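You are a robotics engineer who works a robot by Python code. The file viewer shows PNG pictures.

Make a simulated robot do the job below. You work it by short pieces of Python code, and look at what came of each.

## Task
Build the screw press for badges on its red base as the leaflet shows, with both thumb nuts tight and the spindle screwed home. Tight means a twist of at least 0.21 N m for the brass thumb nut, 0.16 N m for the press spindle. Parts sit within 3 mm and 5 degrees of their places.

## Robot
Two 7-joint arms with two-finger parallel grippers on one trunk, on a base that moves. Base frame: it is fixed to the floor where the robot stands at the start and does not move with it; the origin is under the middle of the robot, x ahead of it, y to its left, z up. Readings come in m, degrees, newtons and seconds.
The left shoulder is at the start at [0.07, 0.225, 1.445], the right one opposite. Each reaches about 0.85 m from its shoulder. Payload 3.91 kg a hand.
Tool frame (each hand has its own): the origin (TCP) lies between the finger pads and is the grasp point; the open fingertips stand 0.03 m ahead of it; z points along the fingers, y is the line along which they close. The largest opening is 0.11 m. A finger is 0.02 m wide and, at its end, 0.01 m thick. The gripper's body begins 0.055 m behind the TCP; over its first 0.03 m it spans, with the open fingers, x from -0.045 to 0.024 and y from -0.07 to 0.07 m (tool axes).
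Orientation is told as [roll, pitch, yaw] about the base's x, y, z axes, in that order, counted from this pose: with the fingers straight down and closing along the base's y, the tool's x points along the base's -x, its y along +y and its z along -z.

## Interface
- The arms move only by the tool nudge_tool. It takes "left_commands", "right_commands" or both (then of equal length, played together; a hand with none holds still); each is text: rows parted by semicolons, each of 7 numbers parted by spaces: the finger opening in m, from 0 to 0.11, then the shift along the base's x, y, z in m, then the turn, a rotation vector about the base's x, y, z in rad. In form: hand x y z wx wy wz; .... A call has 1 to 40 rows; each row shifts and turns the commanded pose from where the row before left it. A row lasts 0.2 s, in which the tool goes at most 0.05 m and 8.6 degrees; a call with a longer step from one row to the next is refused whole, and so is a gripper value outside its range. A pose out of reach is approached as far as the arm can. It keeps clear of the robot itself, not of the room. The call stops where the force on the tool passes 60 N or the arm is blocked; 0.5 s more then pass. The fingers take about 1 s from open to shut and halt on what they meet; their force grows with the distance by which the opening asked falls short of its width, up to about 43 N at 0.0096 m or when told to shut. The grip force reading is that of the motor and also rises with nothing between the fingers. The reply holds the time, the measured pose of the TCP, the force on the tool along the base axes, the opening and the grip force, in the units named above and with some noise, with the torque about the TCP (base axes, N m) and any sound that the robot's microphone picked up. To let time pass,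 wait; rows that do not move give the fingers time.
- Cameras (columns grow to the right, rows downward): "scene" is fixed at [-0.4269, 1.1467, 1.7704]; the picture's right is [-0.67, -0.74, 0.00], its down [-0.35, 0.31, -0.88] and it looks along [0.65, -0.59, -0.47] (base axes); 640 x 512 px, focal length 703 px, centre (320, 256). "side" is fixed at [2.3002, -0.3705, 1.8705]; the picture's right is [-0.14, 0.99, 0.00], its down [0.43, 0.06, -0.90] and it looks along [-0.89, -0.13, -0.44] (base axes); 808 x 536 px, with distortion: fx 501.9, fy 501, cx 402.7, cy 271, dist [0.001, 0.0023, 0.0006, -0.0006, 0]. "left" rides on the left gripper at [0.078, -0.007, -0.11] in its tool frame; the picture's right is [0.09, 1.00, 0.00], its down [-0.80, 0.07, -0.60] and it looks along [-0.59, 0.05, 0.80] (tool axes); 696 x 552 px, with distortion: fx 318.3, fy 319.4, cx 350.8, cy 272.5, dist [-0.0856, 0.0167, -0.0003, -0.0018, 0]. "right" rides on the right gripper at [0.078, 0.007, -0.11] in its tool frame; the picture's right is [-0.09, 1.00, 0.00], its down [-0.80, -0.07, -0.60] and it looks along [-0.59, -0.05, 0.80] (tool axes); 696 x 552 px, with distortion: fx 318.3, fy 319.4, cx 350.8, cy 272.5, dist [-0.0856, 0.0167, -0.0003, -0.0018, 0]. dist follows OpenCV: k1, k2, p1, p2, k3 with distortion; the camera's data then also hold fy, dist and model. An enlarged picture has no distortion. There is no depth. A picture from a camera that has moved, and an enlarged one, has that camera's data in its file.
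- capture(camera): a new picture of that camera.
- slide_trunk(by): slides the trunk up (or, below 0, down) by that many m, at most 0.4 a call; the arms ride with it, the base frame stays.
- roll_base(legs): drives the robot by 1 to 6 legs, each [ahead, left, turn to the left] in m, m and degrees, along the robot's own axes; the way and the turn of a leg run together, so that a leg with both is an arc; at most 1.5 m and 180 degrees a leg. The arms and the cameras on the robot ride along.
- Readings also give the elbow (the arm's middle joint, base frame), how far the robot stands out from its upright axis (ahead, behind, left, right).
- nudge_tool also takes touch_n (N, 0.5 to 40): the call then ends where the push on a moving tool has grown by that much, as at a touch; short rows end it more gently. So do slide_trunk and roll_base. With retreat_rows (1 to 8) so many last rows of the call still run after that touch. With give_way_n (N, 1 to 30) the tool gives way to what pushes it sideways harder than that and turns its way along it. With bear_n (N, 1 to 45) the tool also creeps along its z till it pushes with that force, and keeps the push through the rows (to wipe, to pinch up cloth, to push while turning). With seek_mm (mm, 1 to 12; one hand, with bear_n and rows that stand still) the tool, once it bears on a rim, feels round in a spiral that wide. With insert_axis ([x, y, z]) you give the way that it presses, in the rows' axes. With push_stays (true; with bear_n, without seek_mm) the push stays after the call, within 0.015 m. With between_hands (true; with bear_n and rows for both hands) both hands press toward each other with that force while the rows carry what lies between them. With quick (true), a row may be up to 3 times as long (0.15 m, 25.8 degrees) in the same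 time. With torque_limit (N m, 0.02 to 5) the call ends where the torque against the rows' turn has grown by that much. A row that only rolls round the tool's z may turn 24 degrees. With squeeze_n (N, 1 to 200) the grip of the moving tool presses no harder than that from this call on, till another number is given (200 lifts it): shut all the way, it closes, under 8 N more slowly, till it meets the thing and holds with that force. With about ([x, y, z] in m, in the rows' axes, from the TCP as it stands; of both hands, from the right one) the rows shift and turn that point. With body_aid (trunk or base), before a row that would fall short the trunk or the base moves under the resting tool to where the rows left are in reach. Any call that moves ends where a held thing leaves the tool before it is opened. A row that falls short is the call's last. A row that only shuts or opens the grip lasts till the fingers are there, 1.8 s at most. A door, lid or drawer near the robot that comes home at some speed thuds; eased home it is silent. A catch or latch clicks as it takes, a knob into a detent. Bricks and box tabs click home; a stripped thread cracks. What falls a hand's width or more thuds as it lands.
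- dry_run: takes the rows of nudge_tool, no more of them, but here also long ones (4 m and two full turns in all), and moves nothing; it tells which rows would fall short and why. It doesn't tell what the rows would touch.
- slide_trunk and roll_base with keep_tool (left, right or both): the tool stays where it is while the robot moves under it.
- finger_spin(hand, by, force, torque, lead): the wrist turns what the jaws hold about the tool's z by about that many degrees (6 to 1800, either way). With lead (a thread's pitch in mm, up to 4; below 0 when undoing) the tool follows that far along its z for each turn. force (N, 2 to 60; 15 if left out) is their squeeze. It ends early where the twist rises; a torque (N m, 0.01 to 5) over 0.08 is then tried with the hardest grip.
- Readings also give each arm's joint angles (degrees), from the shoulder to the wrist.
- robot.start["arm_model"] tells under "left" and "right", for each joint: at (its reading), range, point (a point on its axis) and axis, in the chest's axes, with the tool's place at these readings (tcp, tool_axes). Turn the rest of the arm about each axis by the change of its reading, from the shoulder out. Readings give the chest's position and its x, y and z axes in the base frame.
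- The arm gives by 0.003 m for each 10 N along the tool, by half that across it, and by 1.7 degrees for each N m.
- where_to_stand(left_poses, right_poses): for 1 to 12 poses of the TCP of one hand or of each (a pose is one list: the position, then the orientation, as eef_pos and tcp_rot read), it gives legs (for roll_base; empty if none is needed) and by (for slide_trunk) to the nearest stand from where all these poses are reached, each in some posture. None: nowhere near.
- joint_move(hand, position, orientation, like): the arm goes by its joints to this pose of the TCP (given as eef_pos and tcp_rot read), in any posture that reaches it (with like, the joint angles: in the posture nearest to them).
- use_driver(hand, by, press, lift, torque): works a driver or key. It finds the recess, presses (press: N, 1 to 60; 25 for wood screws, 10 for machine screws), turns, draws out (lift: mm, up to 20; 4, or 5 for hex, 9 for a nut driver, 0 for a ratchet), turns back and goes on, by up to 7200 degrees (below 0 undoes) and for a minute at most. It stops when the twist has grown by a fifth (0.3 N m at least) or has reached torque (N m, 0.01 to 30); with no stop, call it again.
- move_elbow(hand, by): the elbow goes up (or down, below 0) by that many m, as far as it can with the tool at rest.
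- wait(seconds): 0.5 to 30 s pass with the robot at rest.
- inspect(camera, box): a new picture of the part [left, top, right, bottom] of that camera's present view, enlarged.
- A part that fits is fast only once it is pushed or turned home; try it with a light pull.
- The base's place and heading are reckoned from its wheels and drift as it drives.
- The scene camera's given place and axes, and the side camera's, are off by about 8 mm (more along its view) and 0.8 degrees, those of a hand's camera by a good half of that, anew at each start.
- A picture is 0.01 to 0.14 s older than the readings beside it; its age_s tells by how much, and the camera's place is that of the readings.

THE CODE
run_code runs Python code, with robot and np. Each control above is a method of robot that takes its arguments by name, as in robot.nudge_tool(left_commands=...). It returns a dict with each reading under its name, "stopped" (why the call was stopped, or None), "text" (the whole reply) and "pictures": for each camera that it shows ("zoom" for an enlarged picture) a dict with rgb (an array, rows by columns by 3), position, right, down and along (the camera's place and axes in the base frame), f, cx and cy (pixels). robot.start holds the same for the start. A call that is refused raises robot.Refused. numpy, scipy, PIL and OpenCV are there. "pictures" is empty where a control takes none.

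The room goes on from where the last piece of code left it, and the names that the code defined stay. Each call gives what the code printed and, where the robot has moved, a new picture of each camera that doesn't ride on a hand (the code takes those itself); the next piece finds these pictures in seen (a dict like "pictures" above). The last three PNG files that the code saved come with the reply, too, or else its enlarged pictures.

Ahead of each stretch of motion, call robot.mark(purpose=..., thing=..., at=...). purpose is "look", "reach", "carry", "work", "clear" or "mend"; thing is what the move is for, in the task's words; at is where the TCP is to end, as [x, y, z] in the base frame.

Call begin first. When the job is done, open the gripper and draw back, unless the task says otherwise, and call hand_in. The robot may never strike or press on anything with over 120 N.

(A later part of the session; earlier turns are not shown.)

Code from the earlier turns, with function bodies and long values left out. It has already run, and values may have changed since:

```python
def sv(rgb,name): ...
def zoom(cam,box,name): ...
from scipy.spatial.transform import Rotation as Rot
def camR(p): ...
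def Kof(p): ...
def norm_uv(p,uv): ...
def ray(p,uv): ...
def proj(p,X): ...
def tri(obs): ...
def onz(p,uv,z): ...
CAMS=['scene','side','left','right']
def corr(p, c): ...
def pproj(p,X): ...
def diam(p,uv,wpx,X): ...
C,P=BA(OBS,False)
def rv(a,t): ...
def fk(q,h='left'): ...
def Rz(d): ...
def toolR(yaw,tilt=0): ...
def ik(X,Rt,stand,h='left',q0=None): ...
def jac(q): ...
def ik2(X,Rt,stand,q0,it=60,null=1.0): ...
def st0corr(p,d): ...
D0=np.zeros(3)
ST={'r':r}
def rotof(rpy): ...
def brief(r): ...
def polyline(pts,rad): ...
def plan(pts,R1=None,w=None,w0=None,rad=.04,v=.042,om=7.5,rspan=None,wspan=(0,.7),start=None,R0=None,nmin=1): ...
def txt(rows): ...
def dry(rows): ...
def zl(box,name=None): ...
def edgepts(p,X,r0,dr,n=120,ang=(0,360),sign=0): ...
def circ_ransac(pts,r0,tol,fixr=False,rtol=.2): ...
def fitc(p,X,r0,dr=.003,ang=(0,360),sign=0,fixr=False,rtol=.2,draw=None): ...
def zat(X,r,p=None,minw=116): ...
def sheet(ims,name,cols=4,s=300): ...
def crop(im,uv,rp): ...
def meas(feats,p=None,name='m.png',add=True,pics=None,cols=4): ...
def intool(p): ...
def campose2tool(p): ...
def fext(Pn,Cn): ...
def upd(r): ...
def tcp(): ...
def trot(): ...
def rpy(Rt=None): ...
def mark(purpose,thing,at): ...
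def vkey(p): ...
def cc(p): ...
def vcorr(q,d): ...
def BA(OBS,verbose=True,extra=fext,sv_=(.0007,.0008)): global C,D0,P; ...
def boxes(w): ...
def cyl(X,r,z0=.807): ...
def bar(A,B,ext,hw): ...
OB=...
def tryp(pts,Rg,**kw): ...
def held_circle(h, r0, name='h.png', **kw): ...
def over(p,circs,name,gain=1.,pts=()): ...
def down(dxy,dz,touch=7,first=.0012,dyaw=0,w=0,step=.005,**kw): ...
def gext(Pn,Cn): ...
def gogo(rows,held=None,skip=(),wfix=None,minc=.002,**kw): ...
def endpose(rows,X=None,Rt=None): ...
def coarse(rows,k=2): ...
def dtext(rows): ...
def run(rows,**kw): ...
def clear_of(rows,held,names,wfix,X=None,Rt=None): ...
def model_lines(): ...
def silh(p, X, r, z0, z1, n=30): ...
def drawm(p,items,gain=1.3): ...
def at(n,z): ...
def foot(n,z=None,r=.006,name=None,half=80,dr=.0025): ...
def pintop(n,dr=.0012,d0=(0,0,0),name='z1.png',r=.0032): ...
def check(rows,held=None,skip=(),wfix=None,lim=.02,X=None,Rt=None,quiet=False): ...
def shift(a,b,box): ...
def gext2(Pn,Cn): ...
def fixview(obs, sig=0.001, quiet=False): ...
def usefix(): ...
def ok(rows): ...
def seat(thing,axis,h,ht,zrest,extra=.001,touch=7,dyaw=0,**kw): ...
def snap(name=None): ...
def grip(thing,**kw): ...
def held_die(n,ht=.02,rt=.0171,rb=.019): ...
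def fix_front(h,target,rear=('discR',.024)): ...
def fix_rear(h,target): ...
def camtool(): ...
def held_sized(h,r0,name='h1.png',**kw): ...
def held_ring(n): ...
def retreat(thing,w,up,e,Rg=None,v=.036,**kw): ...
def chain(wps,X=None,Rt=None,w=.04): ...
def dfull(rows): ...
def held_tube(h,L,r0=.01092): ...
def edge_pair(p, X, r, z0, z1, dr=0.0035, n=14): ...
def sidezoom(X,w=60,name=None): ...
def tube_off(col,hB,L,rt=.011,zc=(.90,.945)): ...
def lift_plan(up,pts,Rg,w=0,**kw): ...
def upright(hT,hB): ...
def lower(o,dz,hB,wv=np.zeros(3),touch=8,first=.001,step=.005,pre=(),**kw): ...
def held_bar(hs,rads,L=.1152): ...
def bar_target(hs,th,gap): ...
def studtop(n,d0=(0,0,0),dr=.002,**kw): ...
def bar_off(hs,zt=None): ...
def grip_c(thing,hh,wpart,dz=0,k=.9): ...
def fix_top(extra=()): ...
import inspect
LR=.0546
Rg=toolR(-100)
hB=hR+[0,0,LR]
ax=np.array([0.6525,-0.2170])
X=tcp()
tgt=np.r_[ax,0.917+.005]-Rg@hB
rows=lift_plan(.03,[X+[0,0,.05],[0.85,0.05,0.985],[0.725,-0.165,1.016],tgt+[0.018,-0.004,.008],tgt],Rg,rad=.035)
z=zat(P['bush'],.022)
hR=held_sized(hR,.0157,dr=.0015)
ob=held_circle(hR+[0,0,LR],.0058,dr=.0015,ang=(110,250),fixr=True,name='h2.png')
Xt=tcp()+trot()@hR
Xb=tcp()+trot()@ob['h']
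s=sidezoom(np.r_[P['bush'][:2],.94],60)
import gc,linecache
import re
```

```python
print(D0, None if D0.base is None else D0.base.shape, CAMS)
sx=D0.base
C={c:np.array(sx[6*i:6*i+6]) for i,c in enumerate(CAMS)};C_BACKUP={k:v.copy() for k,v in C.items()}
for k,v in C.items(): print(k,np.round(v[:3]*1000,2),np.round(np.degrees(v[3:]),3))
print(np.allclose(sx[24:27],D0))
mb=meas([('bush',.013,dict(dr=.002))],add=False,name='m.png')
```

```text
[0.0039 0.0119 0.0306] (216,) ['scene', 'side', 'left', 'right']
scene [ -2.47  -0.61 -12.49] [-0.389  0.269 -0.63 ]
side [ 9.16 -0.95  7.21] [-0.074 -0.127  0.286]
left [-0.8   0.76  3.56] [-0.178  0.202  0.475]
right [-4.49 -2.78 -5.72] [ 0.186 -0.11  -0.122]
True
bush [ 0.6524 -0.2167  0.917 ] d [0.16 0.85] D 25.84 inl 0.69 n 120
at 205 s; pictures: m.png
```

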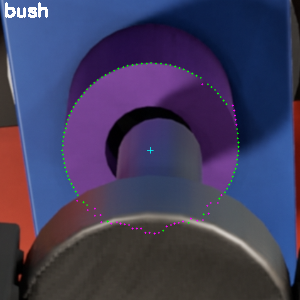

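```python
hR=np.array([.00025,-.0002,.0215])
ob=held_circle(hR+[0,0,LR],.0058,dr=.002,ang=(110,250),fixr=True,name='h2.png')
Xt=tcp()+trot()@hR;Xb=tcp()+trot()@ob['h'];print('top',Xt,'tip',Xb)
s=sidezoom(np.r_[P['bush'][:2],.94],60)
for nm,cx_,rr,z0,z1 in [('colL',P['colL'],.006,.905,.945),('colR',P['colR'],.006,.905,.945),('bush',P['bush'],.013,.902,.914),('ram',Xb,.006,.928,.95)]:
    a,u,e=edge_pair(s,cx_,rr,z0,z1);print(nm,round(a*1000,2),u,round(e*1000,2),'abs',round((cx_@u+a)*1000,2))
sv(drawm(s,[('c',Xb,.006),('c',P['bush'],.013),('c',P['bush'],.0067),('c',Xt,.016)]),'z2.png')
```

```text
in tool [ 1.41 -0.45 76.1 ] D 11.60 inl 0.63
top [ 0.6526 -0.2154  0.976 ] tip [ 0.6526 -0.2141  0.9214]
colL 0.18 [0.0857 0.9963 0.    ] -0.01 abs -102.68
colR -0.16 [0.0163 0.9999 0.    ] 0.01 abs -264.22
bush 1.0 [0.0508 0.9987 0.    ] -0.08 abs -183.1
ram -0.92 [0.0529 0.9986 0.    ] 0.05 abs -180.22
at 205 s; pictures: h2.png, z2.png
```

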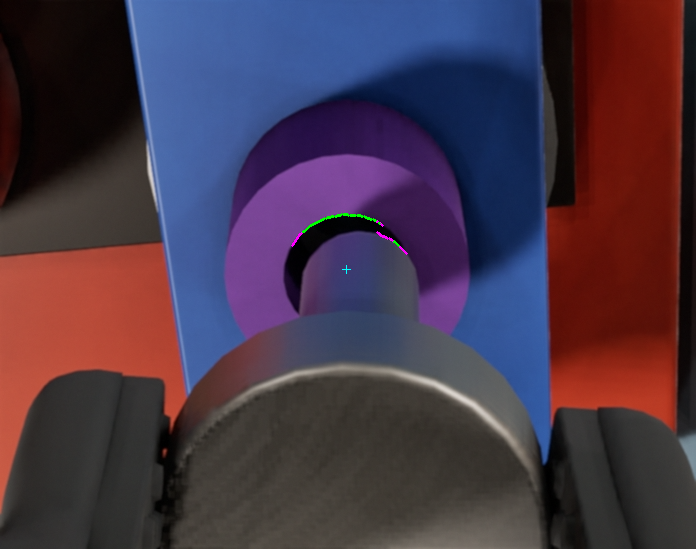

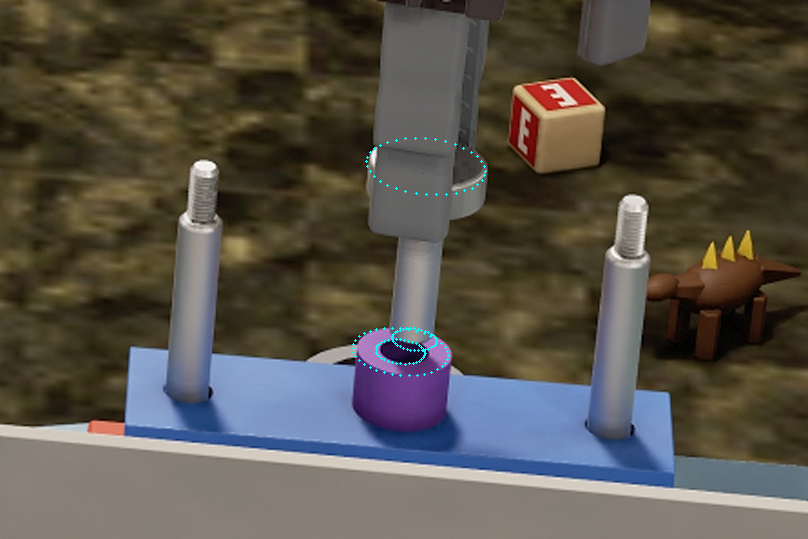

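```python
hB=np.array([-.0001,.0011,.0761])
wv=upright(hR,hB)*.6;print(np.degrees(wv))
mark('carry','ram',tcp()+[-.0011,-.0013,-.049])
b=trot()@hB;sh=-np.array([.0011,.0013,0])-(Rot.from_rotvec(wv).apply(b)-b)
r=run([[0,sh[0],sh[1],sh[2]-.0025,*wv]],touch_n=5)
def ram_off():
    mm,sL=fix_top()
    mb=meas([('bush',.013,dict(dr=.002))],add=False,name='m.png')
    Xb=tcp()+trot()@hB;print('tip',Xb,'off bush',np.round((Xb-mb['bush']['X'])*1000,2))
    s=sidezoom(np.r_[P['bush'][:2],.94],60)
    a,u,e=edge_pair(s,P['bush'],.013,.902,.914);b_,u2,e2=edge_pair(s,Xb,.006,Xb[2]+.008,Xb[2]+.028)
    print('side: ram off bush',round(((Xb-P['bush'])@u+b_-a)*1000,2),'bush off model',round(a*1000,2))
    z=zat(P['bush'],.016);sheet([z['rgb'],drawm(s,[],1.3)],'z1.png',2,600)
ram_off()
```

```text
[0.2877 0.7707 0.    ]
t 206.1 pos [0.6498, -0.2172, 0.9967] rot [-0.6, 0.5, -100.2] F [0.6, 0.5, -1.6] T [-0.01, 0.01, -0.02] w 0.0304 gf 43.0 q [93.3, 13.3, -113.5, 63.0, -71.2, 13.4, 89.5] chest z 1.3385 stop None
  >> left joints allow a turn about the tool's z of: [280.0, -90.0]
   cam tcp [ 0.6508 -0.2191  0.9956] [  -0.55    0.38 -100.09] err mm [-1.9 -1.7  0.6] read-cam [-1.   1.9  1.1]
ringF [ 0.5786 -0.2192  0.862 ] d [-1.51 -2.03] D 51.88 inl 1.00 n 120
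stud colL [-1.05 -1.46  0.  ] D 5.97 inl 1.00
view shift [ 1.01  1.36 -0.98] res [ 0.   0.2  0.2 -1.1] tcp [ 0.6518 -0.2177  0.9946]
bush [ 0.6526 -0.2167  0.917 ] d [0.31 0.84] D 25.83 inl 0.69 n 120
tip [ 0.6523 -0.2174  0.9185] off bush [-0.32 -0.7   1.53]
side: ram off bush -0.12 bush off model 1.0
at 206 s; pictures: scene, side, m.png, z1.png
```

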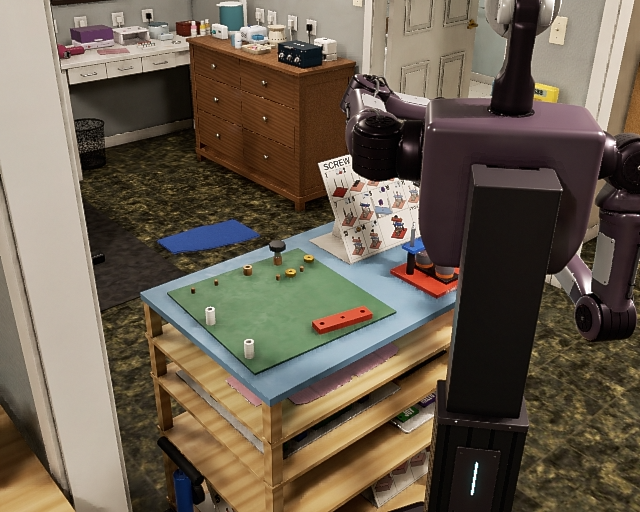

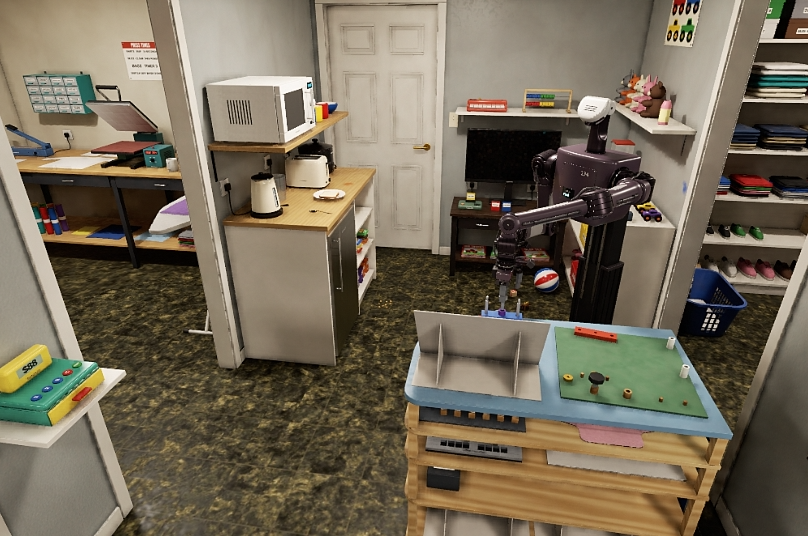

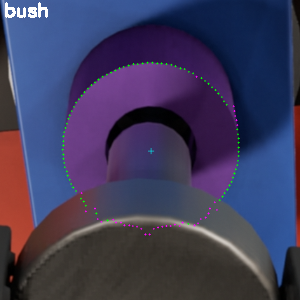

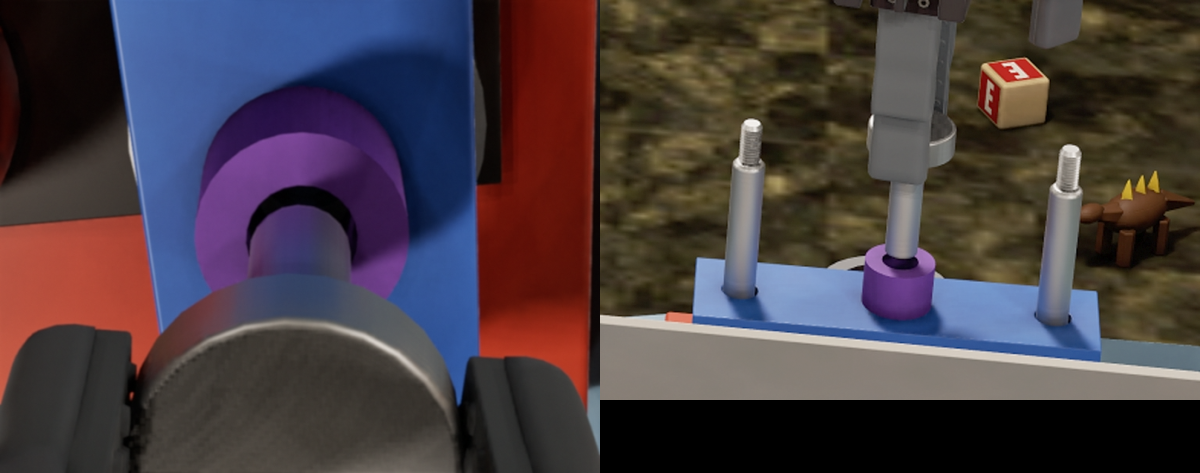

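```python
dz=(tcp()+trot()@hR)[2]-.927;print(dz)
rows=[[0,.0002,.0002,-.003,0,0,0],[0,.0002,.0001,-.005,0,0,0],[0,.0003,.0001,-.005,0,0,0]]
rem=dz+.001-.013;n=7
rows+=[[0,0,0,-rem/n,0,0,0]]*n
mark('carry','ram',tcp()+[.0007,.0004,-dz])
r=run(rows,touch_n=7)
print('head top',tcp()+trot()@hR)
z=zat(np.r_[P['bush'][:2],.92],.025);s=sidezoom(np.r_[P['bush'][:2],.93],50);sheet([z['rgb'],drawm(s,[],1.3)],'z1.png',2,696)
```

```text
0.04614412889943598
t 208.6 pos [0.651, -0.2183, 0.9493] rot [-0.6, 0.5, -100.2] F [0.5, 0.3, -1.5] T [0.03, -0.01, 0.01] w 0.0304 gf 43.2 q [88.0, 11.4, -114.9, 58.4, -67.3, 11.6, 87.9] chest z 1.3385 stop None
  >> left joints allow a turn about the tool's z of: [280.0, -100.0]
   cam tcp [ 0.6526 -0.2181  0.9484] [  -0.58    0.41 -100.08] err mm [ 0.1 -0.8  0.9] read-cam [-1.6 -0.2  0.9]
head top [ 0.6522 -0.2176  0.9269]
at 209 s; pictures: scene, side, z1.png
```

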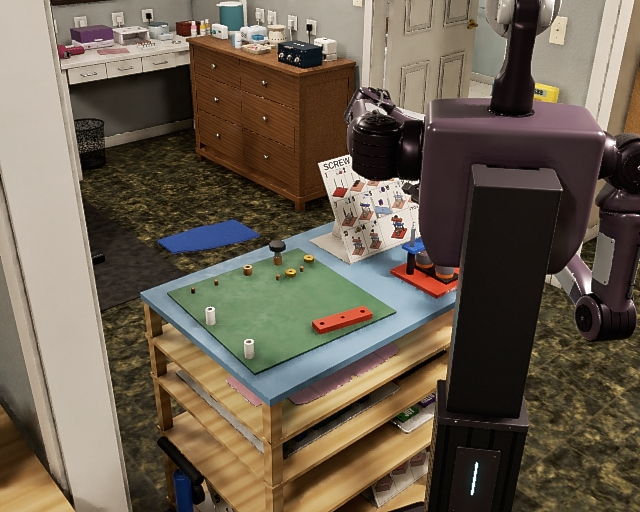

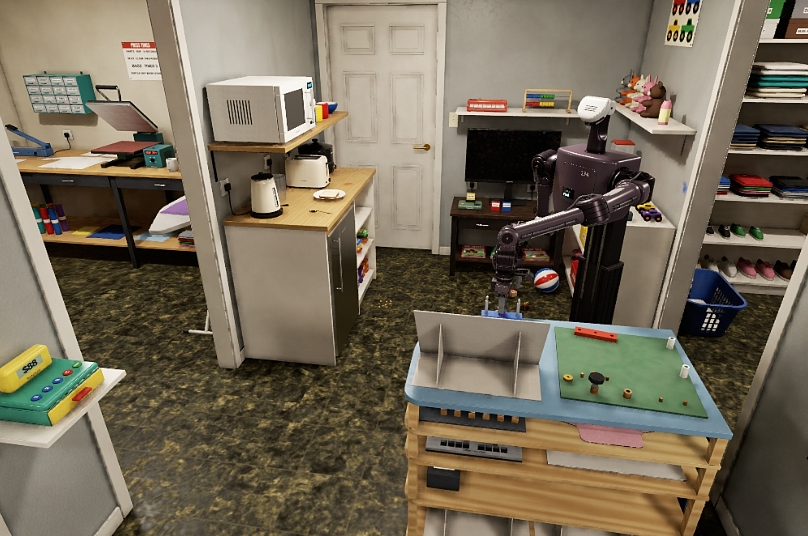

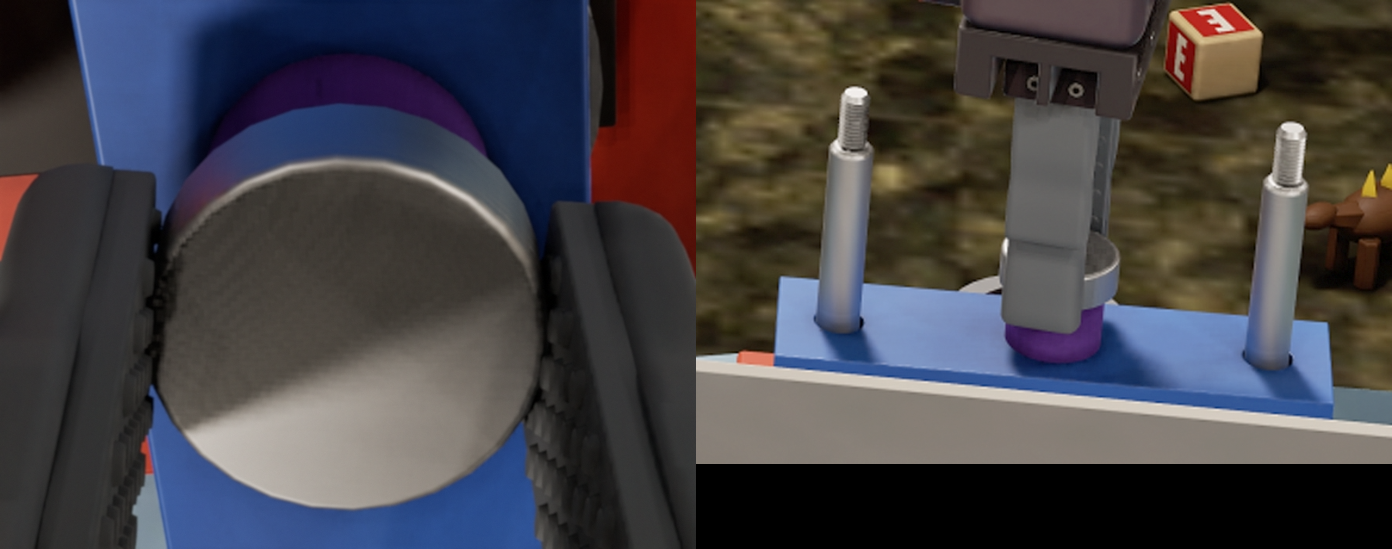

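```python
mark('carry','ram',tcp()+[0,0,-.001])
r=run([[0,0,0,-.001,0,0,0]]*3,touch_n=4)
print('head top',tcp()+trot()@hR)
```

```text
t 209.9 pos [0.6511, -0.2174, 0.9474] rot [-0.6, 0.5, -100.2] F [0.0, -0.7, -0.3] T [0.02, -0.01, 0.02] w 0.0304 gf 43.3 q [87.9, 11.1, -114.9, 57.8, -67.4, 11.8, 87.6] chest z 1.3385 stop stopped in row 3 (left hand): the force on the tool changed by as much as was asked; the commanded pose now lies on the row's line, as far along as the tool got
  >> left joints allow a turn about the tool's z of: [280.0, -100.0] | stopped in row 3 (left hand): the force on the tool changed by as much as was asked; the commanded pose now lies on the row's line, as far along as the tool got
   cam tcp [ 0.653  -0.2196  0.9477] [  -0.49    0.34 -100.  ] err mm [ 0.5 -1.5  2.3] read-cam [-1.9  2.2 -0.3]
head top [ 0.6527 -0.2192  0.9262]
at 210 s; pictures: scene, side
```

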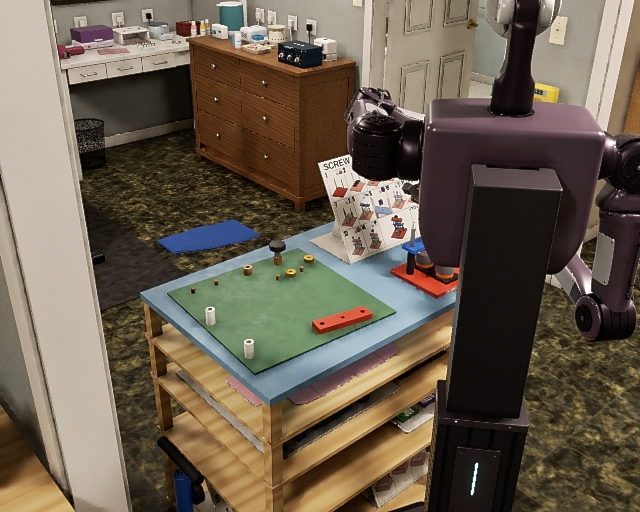

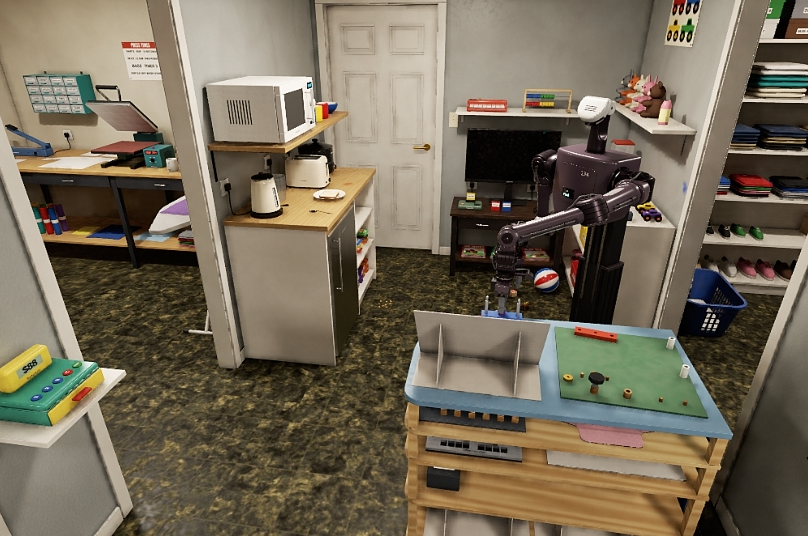

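```python
e=np.array([0.654,-0.195,1.022])
r=retreat('ram',.046,.058,e,toolR(-100))
mm,sL=fix_top()
P['ramT']=np.array([0.6532,-0.2168,0.927])
m=meas([('ramT',.0157,dict(dr=.002))],add=False)
s=sidezoom(np.r_[P['bush'][:2],.93],50)
sv(drawm(s,[('c',m['ramT']['X'],.016),('c',m['ramT']['X']-[0,0,.01],.016),('c',np.r_[m['ramT']['X'][:2],.899],.013)]),'z2.png')
```

```text
6 rows; near: bush/tip 9mm@0, blueP/tip 17mm@0
every row is in reach
t 212.1 pos [0.6528, -0.1928, 1.0213] rot [-0.2, 0.1, -100.2] F [0.0, -0.1, -0.4] T [-0.01, 0.01, -0.02] w 0.0468 gf 0.0 q [97.5, 19.3, -113.9, 73.1, -71.3, 12.9, 92.8] chest z 1.341 stop None
  >> left joints allow a turn about the tool's z of: [280.0, -80.0]
   cam tcp [ 0.6539 -0.1939  1.0224] [  -0.12    0.06 -100.16] err mm [-0.1  1.1  0.4] read-cam [-1.1  1.1 -1.1]
ringF [ 0.5792 -0.2192  0.862 ] d [-0.98 -2.01] D 51.92 inl 0.88 n 120
stud colL [-0.17 -1.7   0.  ] D 5.97 inl 1.00
view shift [ 0.19  1.37 -1.2 ] res [-0.4 -0.   1.  -0.6] tcp [ 0.6541 -0.1926  1.0212]
ramT [ 0.6531 -0.2163  0.927 ] d [-0.09  0.54] D 31.05 inl 0.92 n 120
at 212 s; pictures: scene, side, l.png, m.png, z2.png
```

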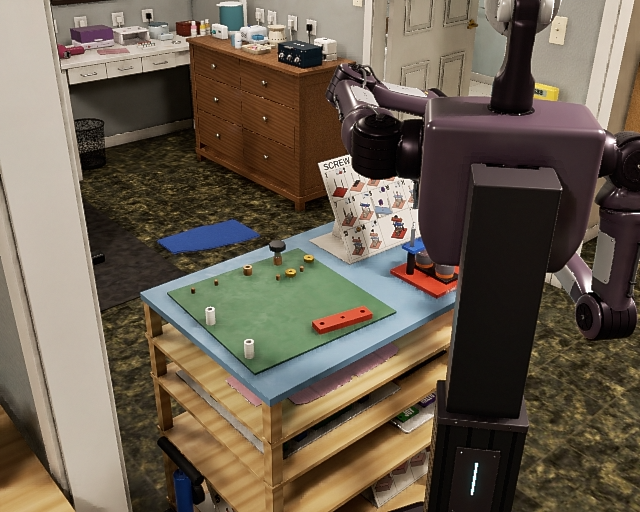

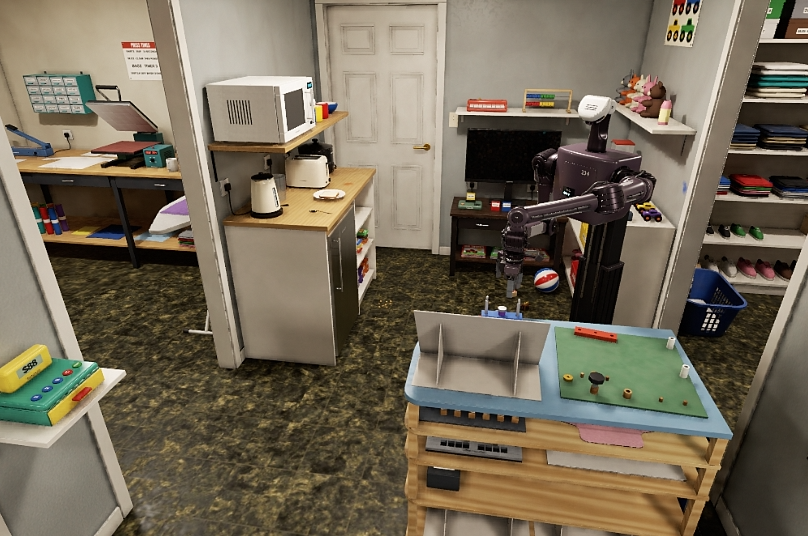

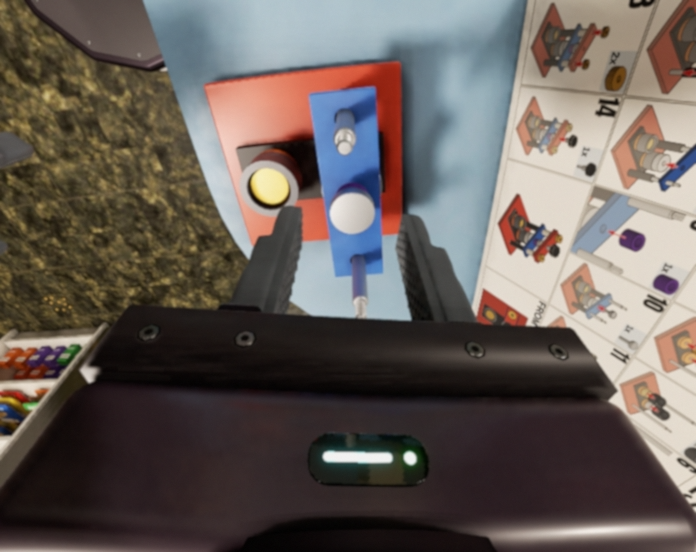

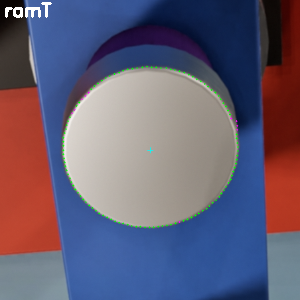

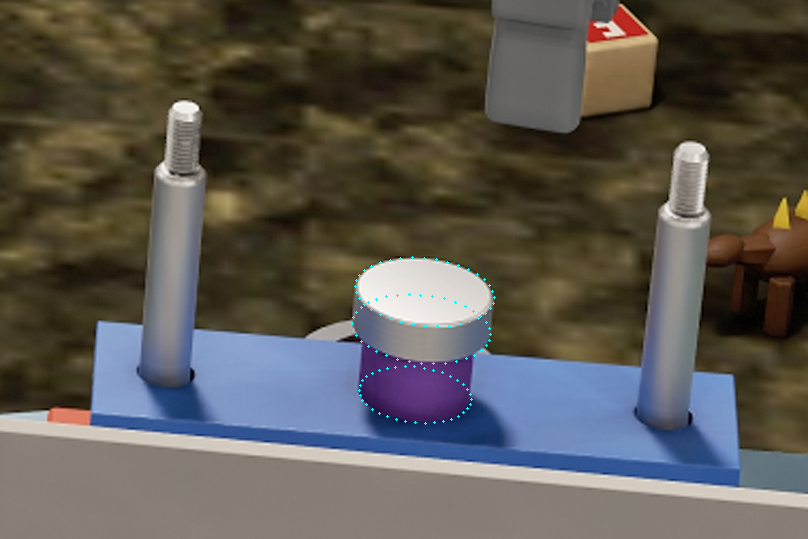

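```python
OB['ram']=cyl(P['ramT'],.016,.917)
Rg=toolR(-100)
tg=P['wh1']+[0,0,.0315+.012]
rows=plan([[0.652,-0.10,1.022],[0.636,0.34,0.935],tg],Rg,w=.04,rad=.05)
mark('reach','white tube',tg)
r=gogo(rows)
sv(ST['pic']['rgb'],'l.png')
m=meas([('wh1',.01092,dict(dr=.004))],add=False)
```

```text
17 rows; near: wh1/tip 15mm@16
every row is in reach
t 216.5 pos [0.6336, 0.3958, 0.8892] rot [0.1, -0.2, -99.7] F [-1.1, 0.0, -0.1] T [0.0, -0.01, 0.02] w 0.0403 gf 0.0 q [84.8, 129.5, -129.3, 116.4, -48.5, -14.5, 18.9] chest z 1.3363 stop None
  >> left joints allow a turn about the tool's z of: [200.0, -160.0]
   cam tcp [0.6337 0.3957 0.8901] [  0.03  -0.24 -99.7 ] err mm [ 0.4 -1.1  1. ] read-cam [-0.1  0.1 -0.9]
wh1 [0.6335 0.3977 0.8456] d [0.2  0.96] D 22.08 inl 0.93 n 120
at 217 s; pictures: scene, side, l.png, m.png
```

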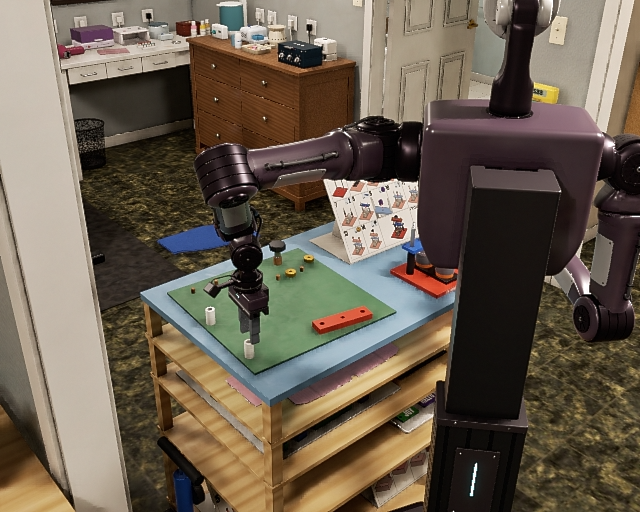

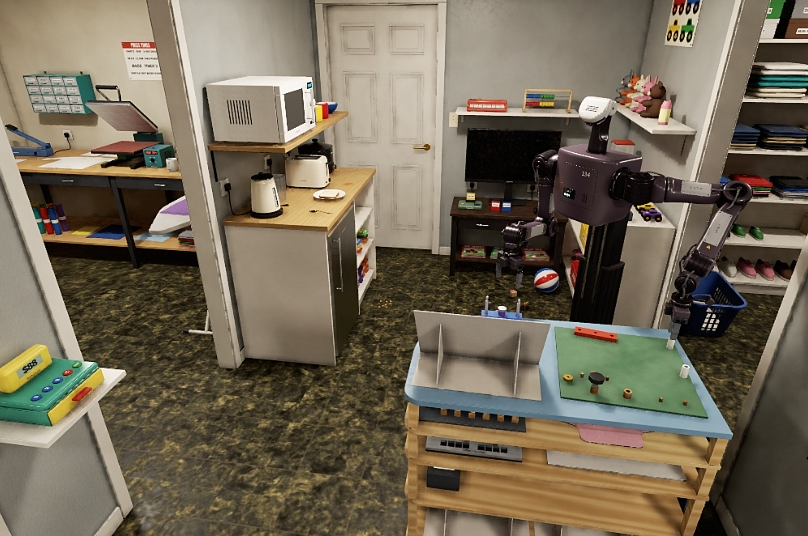

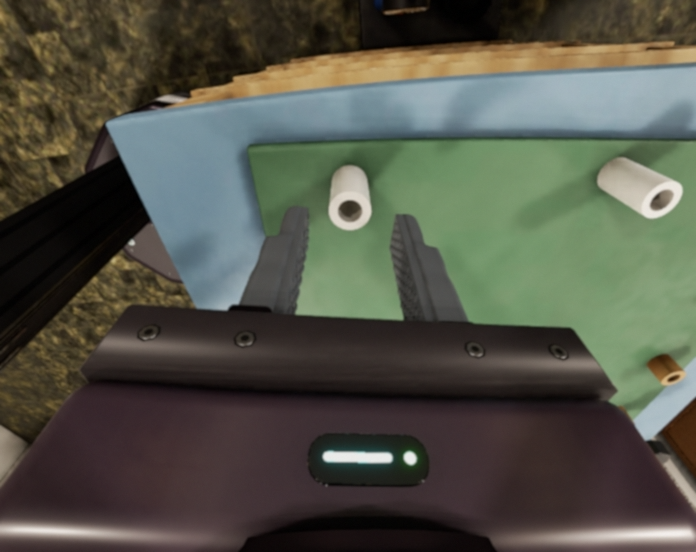

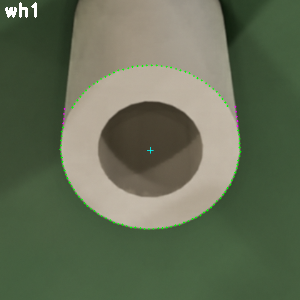

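```python
Xw=m['wh1']['X'].copy()
tg=Xw+[0,0,.0135]
mark('reach','white tube',tg)
d=tg-tcp();wv=Rot.from_matrix(toolR(-100)@trot().T).as_rotvec()
rows=[[.036,d[0],d[1],d[2]*.35,*wv],[.036,0,0,d[2]*.45,0,0,0],[.036,0,0,d[2]*.2,0,0,0]]
r=run(rows)
hh=trot().T@(Xw-tcp());hh=held_sized(hh,.01092,dr=.003)
```

```text
t 218.1 pos [0.6314, 0.3974, 0.8581] rot [-0.2, 0.1, -100.2] F [0.2, 0.3, -0.8] T [0.02, -0.01, -0.02] w 0.0355 gf 0.0 q [87.9, 125.7, -136.8, 112.0, -43.5, -15.1, 17.6] chest z 1.3363 stop None
  >> left joints allow a turn about the tool's z of: [200.0, -170.0]
   cam tcp [0.6324 0.3966 0.859 ] [  -0.17    0.   -100.16] err mm [-1.1 -1.1 -0.1] read-cam [-1.   0.8 -0.9]
in tool [ 0.4   0.05 13.37] D 22.04 inl 1.00
  by size [ 1.07 -0.01 12.28]
at 218 s; pictures: scene, side, h1.png
```

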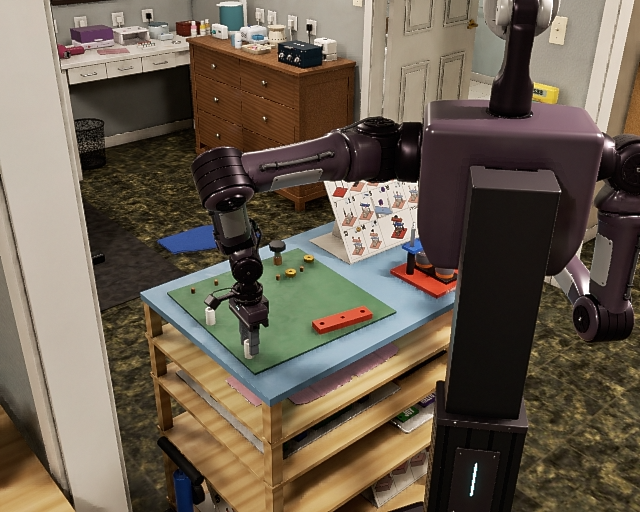

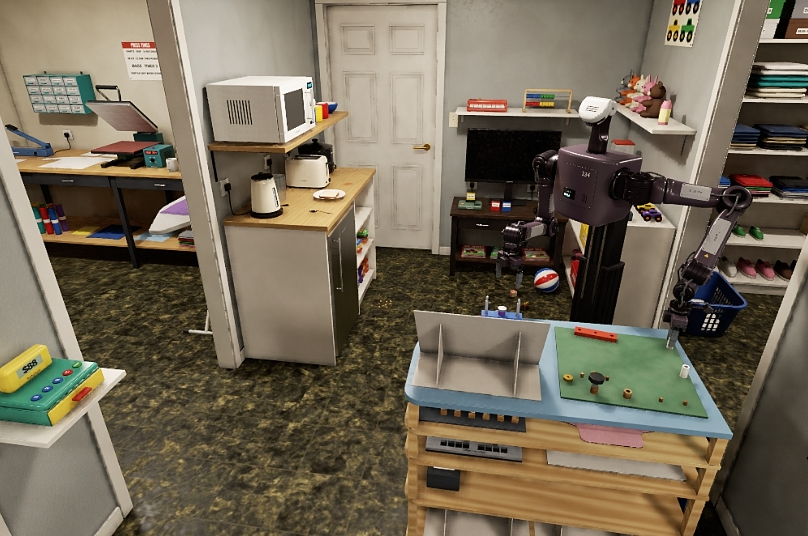

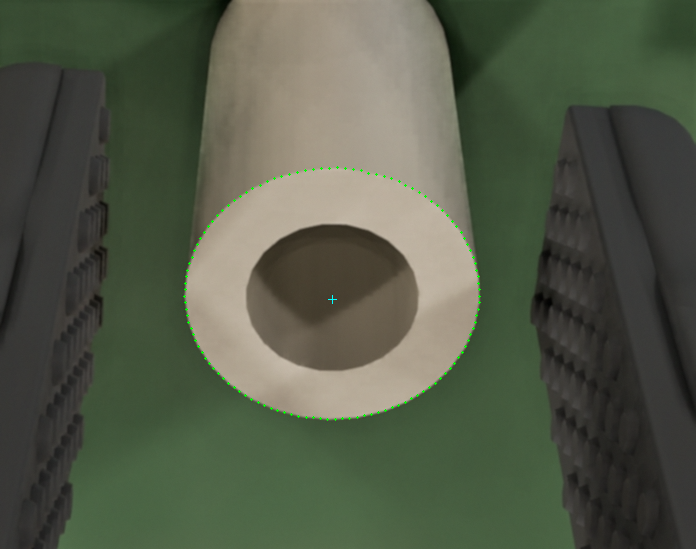

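```python
r=grip('white tube')
RW=.01102;LW=.040
hT,hB=held_tube(np.array([.0004,0,.0133]),LW,r0=RW)
print(hT,hB)
```

```text
t 218.6 pos [0.6312, 0.3973, 0.8576] rot [-0.2, 0.1, -100.2] F [0.5, -0.1, 0.3] T [0.02, -0.03, 0.01] w 0.0209 gf 42.5 q [88.0, 125.5, -136.9, 111.9, -43.4, -15.1, 17.6] chest z 1.3363 stop None
  >> left joints allow a turn about the tool's z of: [200.0, -170.0]
   cam tcp [0.6322 0.3964 0.8585] [  -0.24    0.02 -100.16] err mm [-0.2 -0.1 -0.5] read-cam [-1.   0.9 -0.9]
in tool [ 0.07  0.04 13.3 ] D 22.14 inl 0.80
  by size [ 0.39  0.01 12.78]
in tool [ 0.42 -0.   52.78] D 22.04 inl 1.00
[0.0004 0.     0.0128] [ 0.0004 -0.      0.0528]
at 219 s; pictures: scene, side, h1.png, h2.png
```

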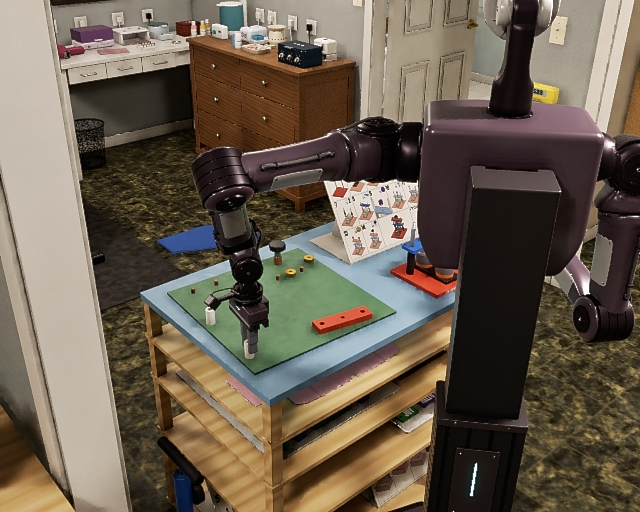

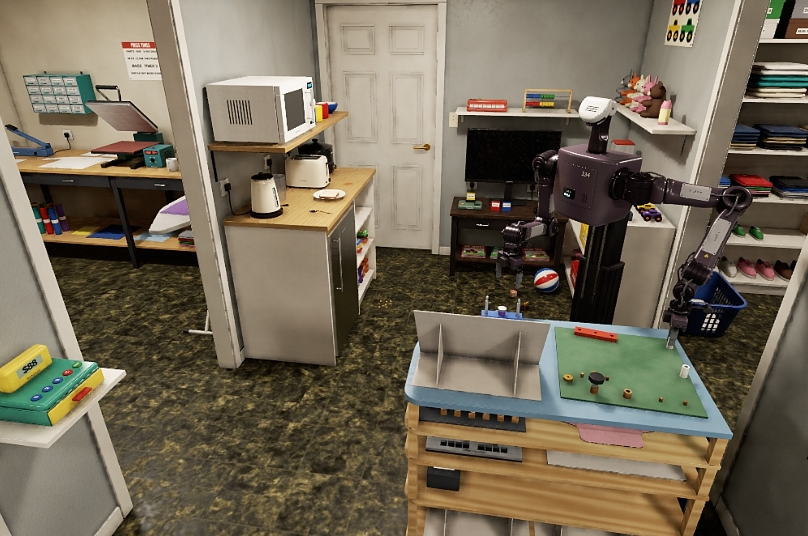

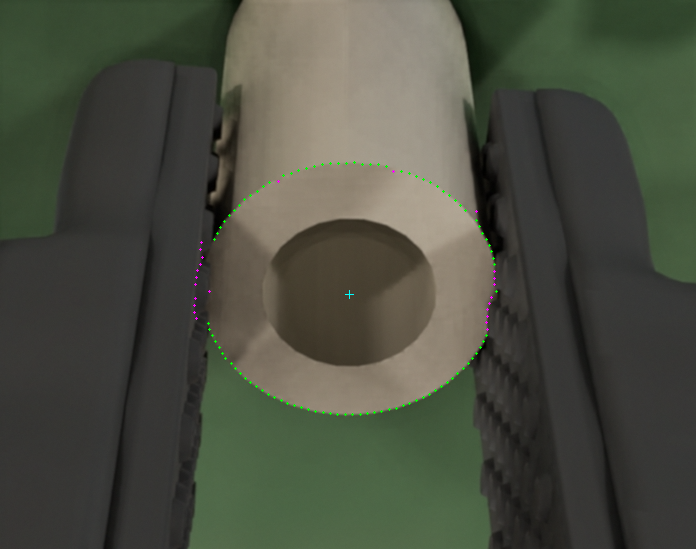

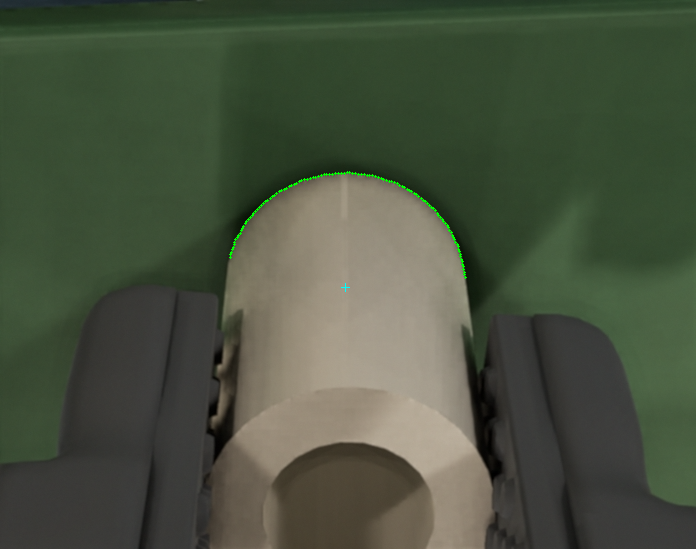

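```python
OB.pop('wh1',None)
Rg=toolR(-100)
tgt=P['colR']+[0,0,.004]-Rg@hB
X=tcp()
rows=lift_plan(.022,[X+[0,0,.045],[0.630,-0.06,1.035],[0.634,-0.19,1.042],tgt+[-.002,.012,.006],tgt],Rg,rad=.035)
mark('carry','white tube',tgt)
r=gogo(rows,held=('cyl',hT,.011,LW),wfix=.022)
sv(ST['pic']['rgb'],'l.png')
hT,hB=held_tube(hT,LW,r0=RW)
mm,sL=fix_top()
print('bottom',tcp()+trot()@hB)
o=tube_off('colR',hB,LW,zc=(.915,.948))
```

```text
21 rows; near: colR/held 4mm@20, colL/held 17mm@17
every row is in reach
t 223.3 pos [0.6518, -0.2763, 1.0261] rot [0.1, -0.1, -100.2] F [0.3, -0.8, 1.1] T [0.02, 0.0, 0.02] w 0.0208 gf 43.2 q [95.2, -1.3, -120.6, 42.4, -72.0, 25.6, 84.8] chest z 1.3392 stop None
  >> left joints allow a turn about the tool's z of: [280.0, -100.0]
   cam tcp [ 0.6526 -0.2756  1.0267] [   0.15   -0.02 -100.08] err mm [-0.7 -0.4 -0.8] read-cam [-0.8 -0.7 -0.6]
in tool [ 0.41  0.   12.78] D 22.00 inl 0.77
  by size [ 0.27  0.02 13.01]
in tool [ 0.3  -0.   53.01] D 22.04 inl 0.69
ringF [ 0.5785 -0.2179  0.862 ] d [-1.66 -0.71] D 51.69 inl 0.97 n 120
Traceback (most recent call last):
  File "code121", line 11, in <module>
    mm,sL=fix_top()
          ~~~~~~~^^
  File "code101", line 3, in fix_top
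    m=meas([('ringF',.02588)],add=False);sL=studtop('colL',m['ringF']['X']-P['ringF'])
                                            ~~~~~~~^^^^^^^^^^^^^^^^^^^^^^^^^^^^^^^^^^^
  File "code94", line 2, in studtop
    X=P[n]+d0;p=zat(X,.006);im=p['rgb'].copy();o=fitc(p,X,.00295,dr=dr,draw=im,rtol=.1,**kw);o['pic']=p;o['im']=im;print('stud',n,np.round((o['X']-P[n])*1000,2),'D %.2f inl %.2f'%(o['r']*2000,o['inl']));return o
                                                                                             ~^^^^^^^
TypeError: 'NoneType' object does not support item assignment
at 223 s; pictures: scene, side, h1.png, h2.png, m.png
```

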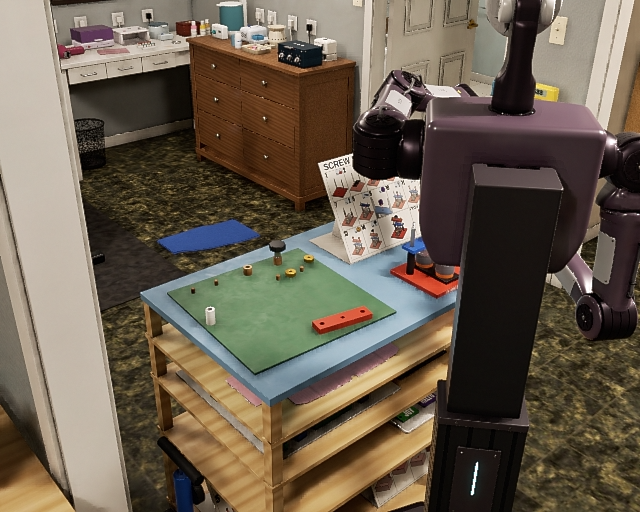

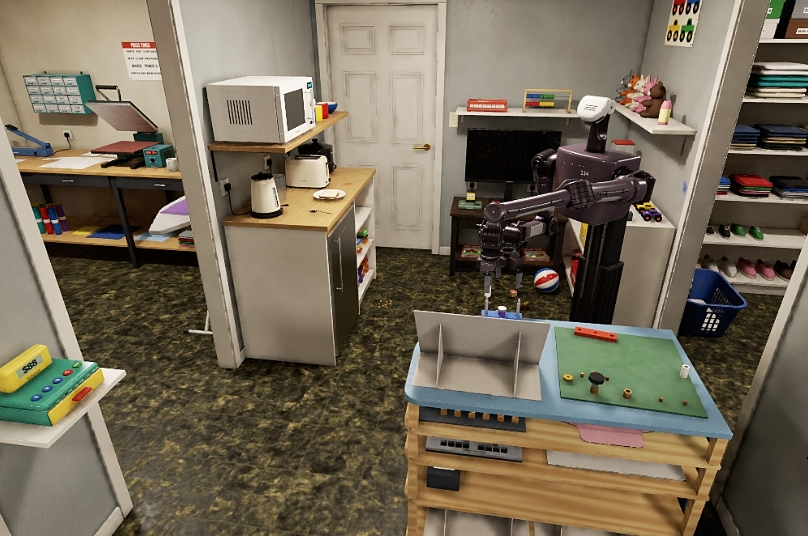

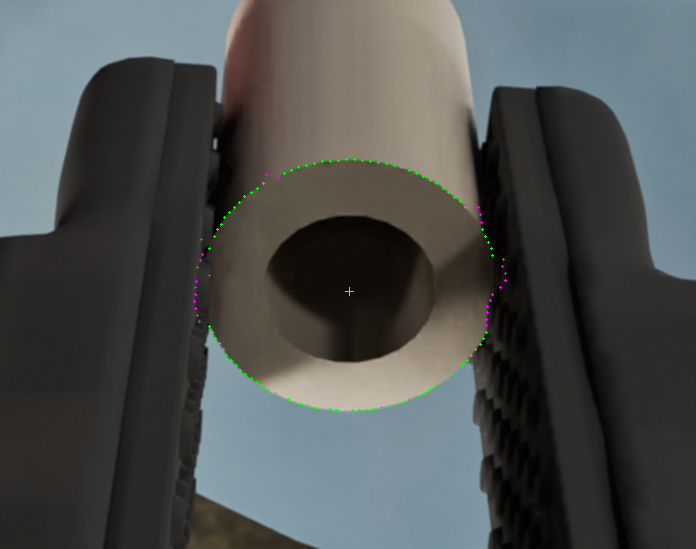

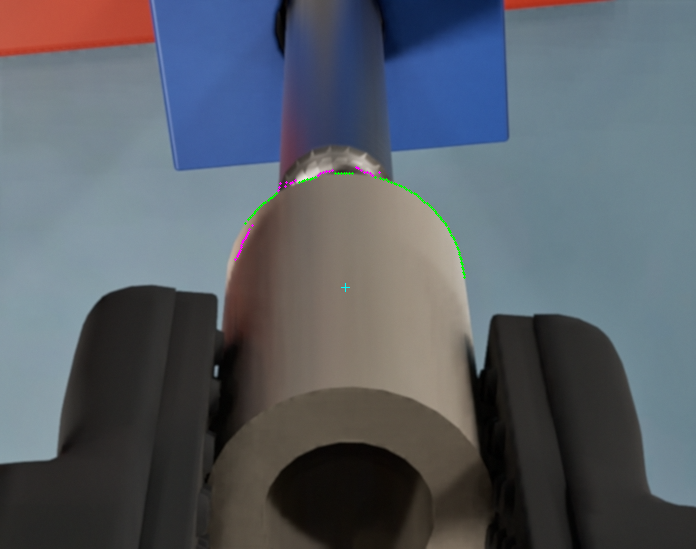

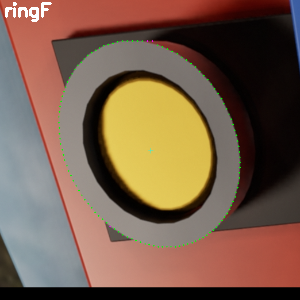

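```python
P['ramT']=np.array([0.6532,-0.2165,0.927])
def fix_r():
    m=meas([('ringF',.02588),('ramT',.01552,dict(dr=.0025))],add=False)
    fixview([(m[k]['pic'],m[k]['uv'],P[k],2.5) for k in m]);return m
m=fix_r()
hT=np.array([.00033,0,.0129]);hB=np.array([.00036,0,.0529])
print('bottom',tcp()+trot()@hB,np.round((tcp()+trot()@hB-P['colR'])*1000,2))
o=tube_off('colR',hB,LW,zc=(.915,.948))
```

```text
ringF [ 0.5785 -0.2179  0.862 ] d [-1.66 -0.71] D 51.70 inl 0.97 n 120
ramT [ 0.6519 -0.217   0.927 ] d [-1.33 -0.54] D 31.15 inl 0.76 n 120
view shift [ 1.32  0.53 -0.36] res [ 0.4 -0.5  0.   0.1] tcp [ 0.6539 -0.275   1.0264]
bottom [ 0.6541 -0.2747  0.9735] [0.7  0.   2.72]
side [ 0.76  0.03 -0.05] hand [-0.69 -0.05] => tube off column [0.76 0.75]
at 223 s; pictures: m.png, z1.png
```

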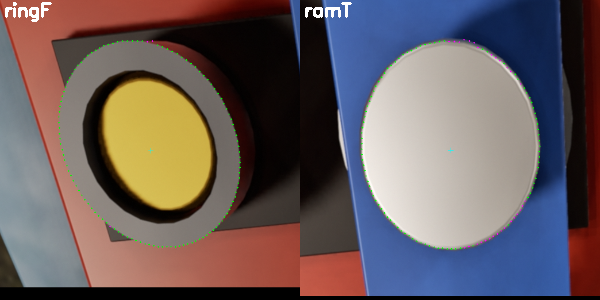

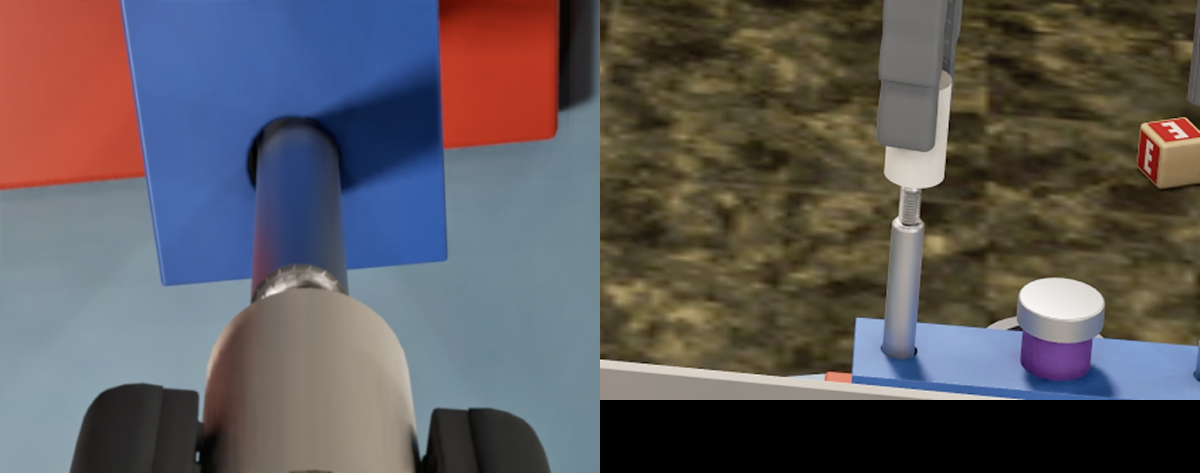

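```python
zb=(tcp()+trot()@hB)[2]
mark('carry','white tube',np.r_[P['colR'][:2],.899]-trot()@hB)
r=lower(o*.8,zb-.958,hB,touch=6)
m=fix_r()
print('bottom',tcp()+trot()@hB,np.round((tcp()+trot()@hB-P['colR'])*1000,2))
o=tube_off('colR',hB,LW,zc=(.912,.942))
```

```text
t 225.2 pos [0.6529, -0.2731, 1.0129] rot [0.1, -0.1, -100.2] F [-0.4, 1.0, -0.1] T [-0.02, 0.04, 0.0] w 0.0208 gf 42.5 q [93.6, -1.2, -120.6, 42.1, -70.8, 24.5, 85.0] chest z 1.3391 stop None
  >> left joints allow a turn about the tool's z of: [280.0, -100.0]
   cam tcp [ 0.6527 -0.274   1.0116] [   0.14   -0.   -100.02] err mm [-0.6  1.6  0.7] read-cam [0.2 0.9 1.3]
ringF [ 0.5786 -0.2181  0.862 ] d [-1.51 -0.93] D 51.66 inl 0.97 n 120
ramT [ 0.6519 -0.2173  0.927 ] d [-1.29 -0.84] D 30.93 inl 0.79 n 120
view shift [ 1.26  0.81 -0.31] res [ 0.3 -0.3  0.1 -0. ] tcp [ 0.6539 -0.2732  1.0113]
bottom [ 0.6541 -0.2729  0.9584] [  0.7    1.82 -12.35]
side [ 2.73  0.03 -0.05] hand [-0.47 -0.04] => tube off column [0.68 2.71]
at 225 s; pictures: scene, side, m.png, z1.png
```

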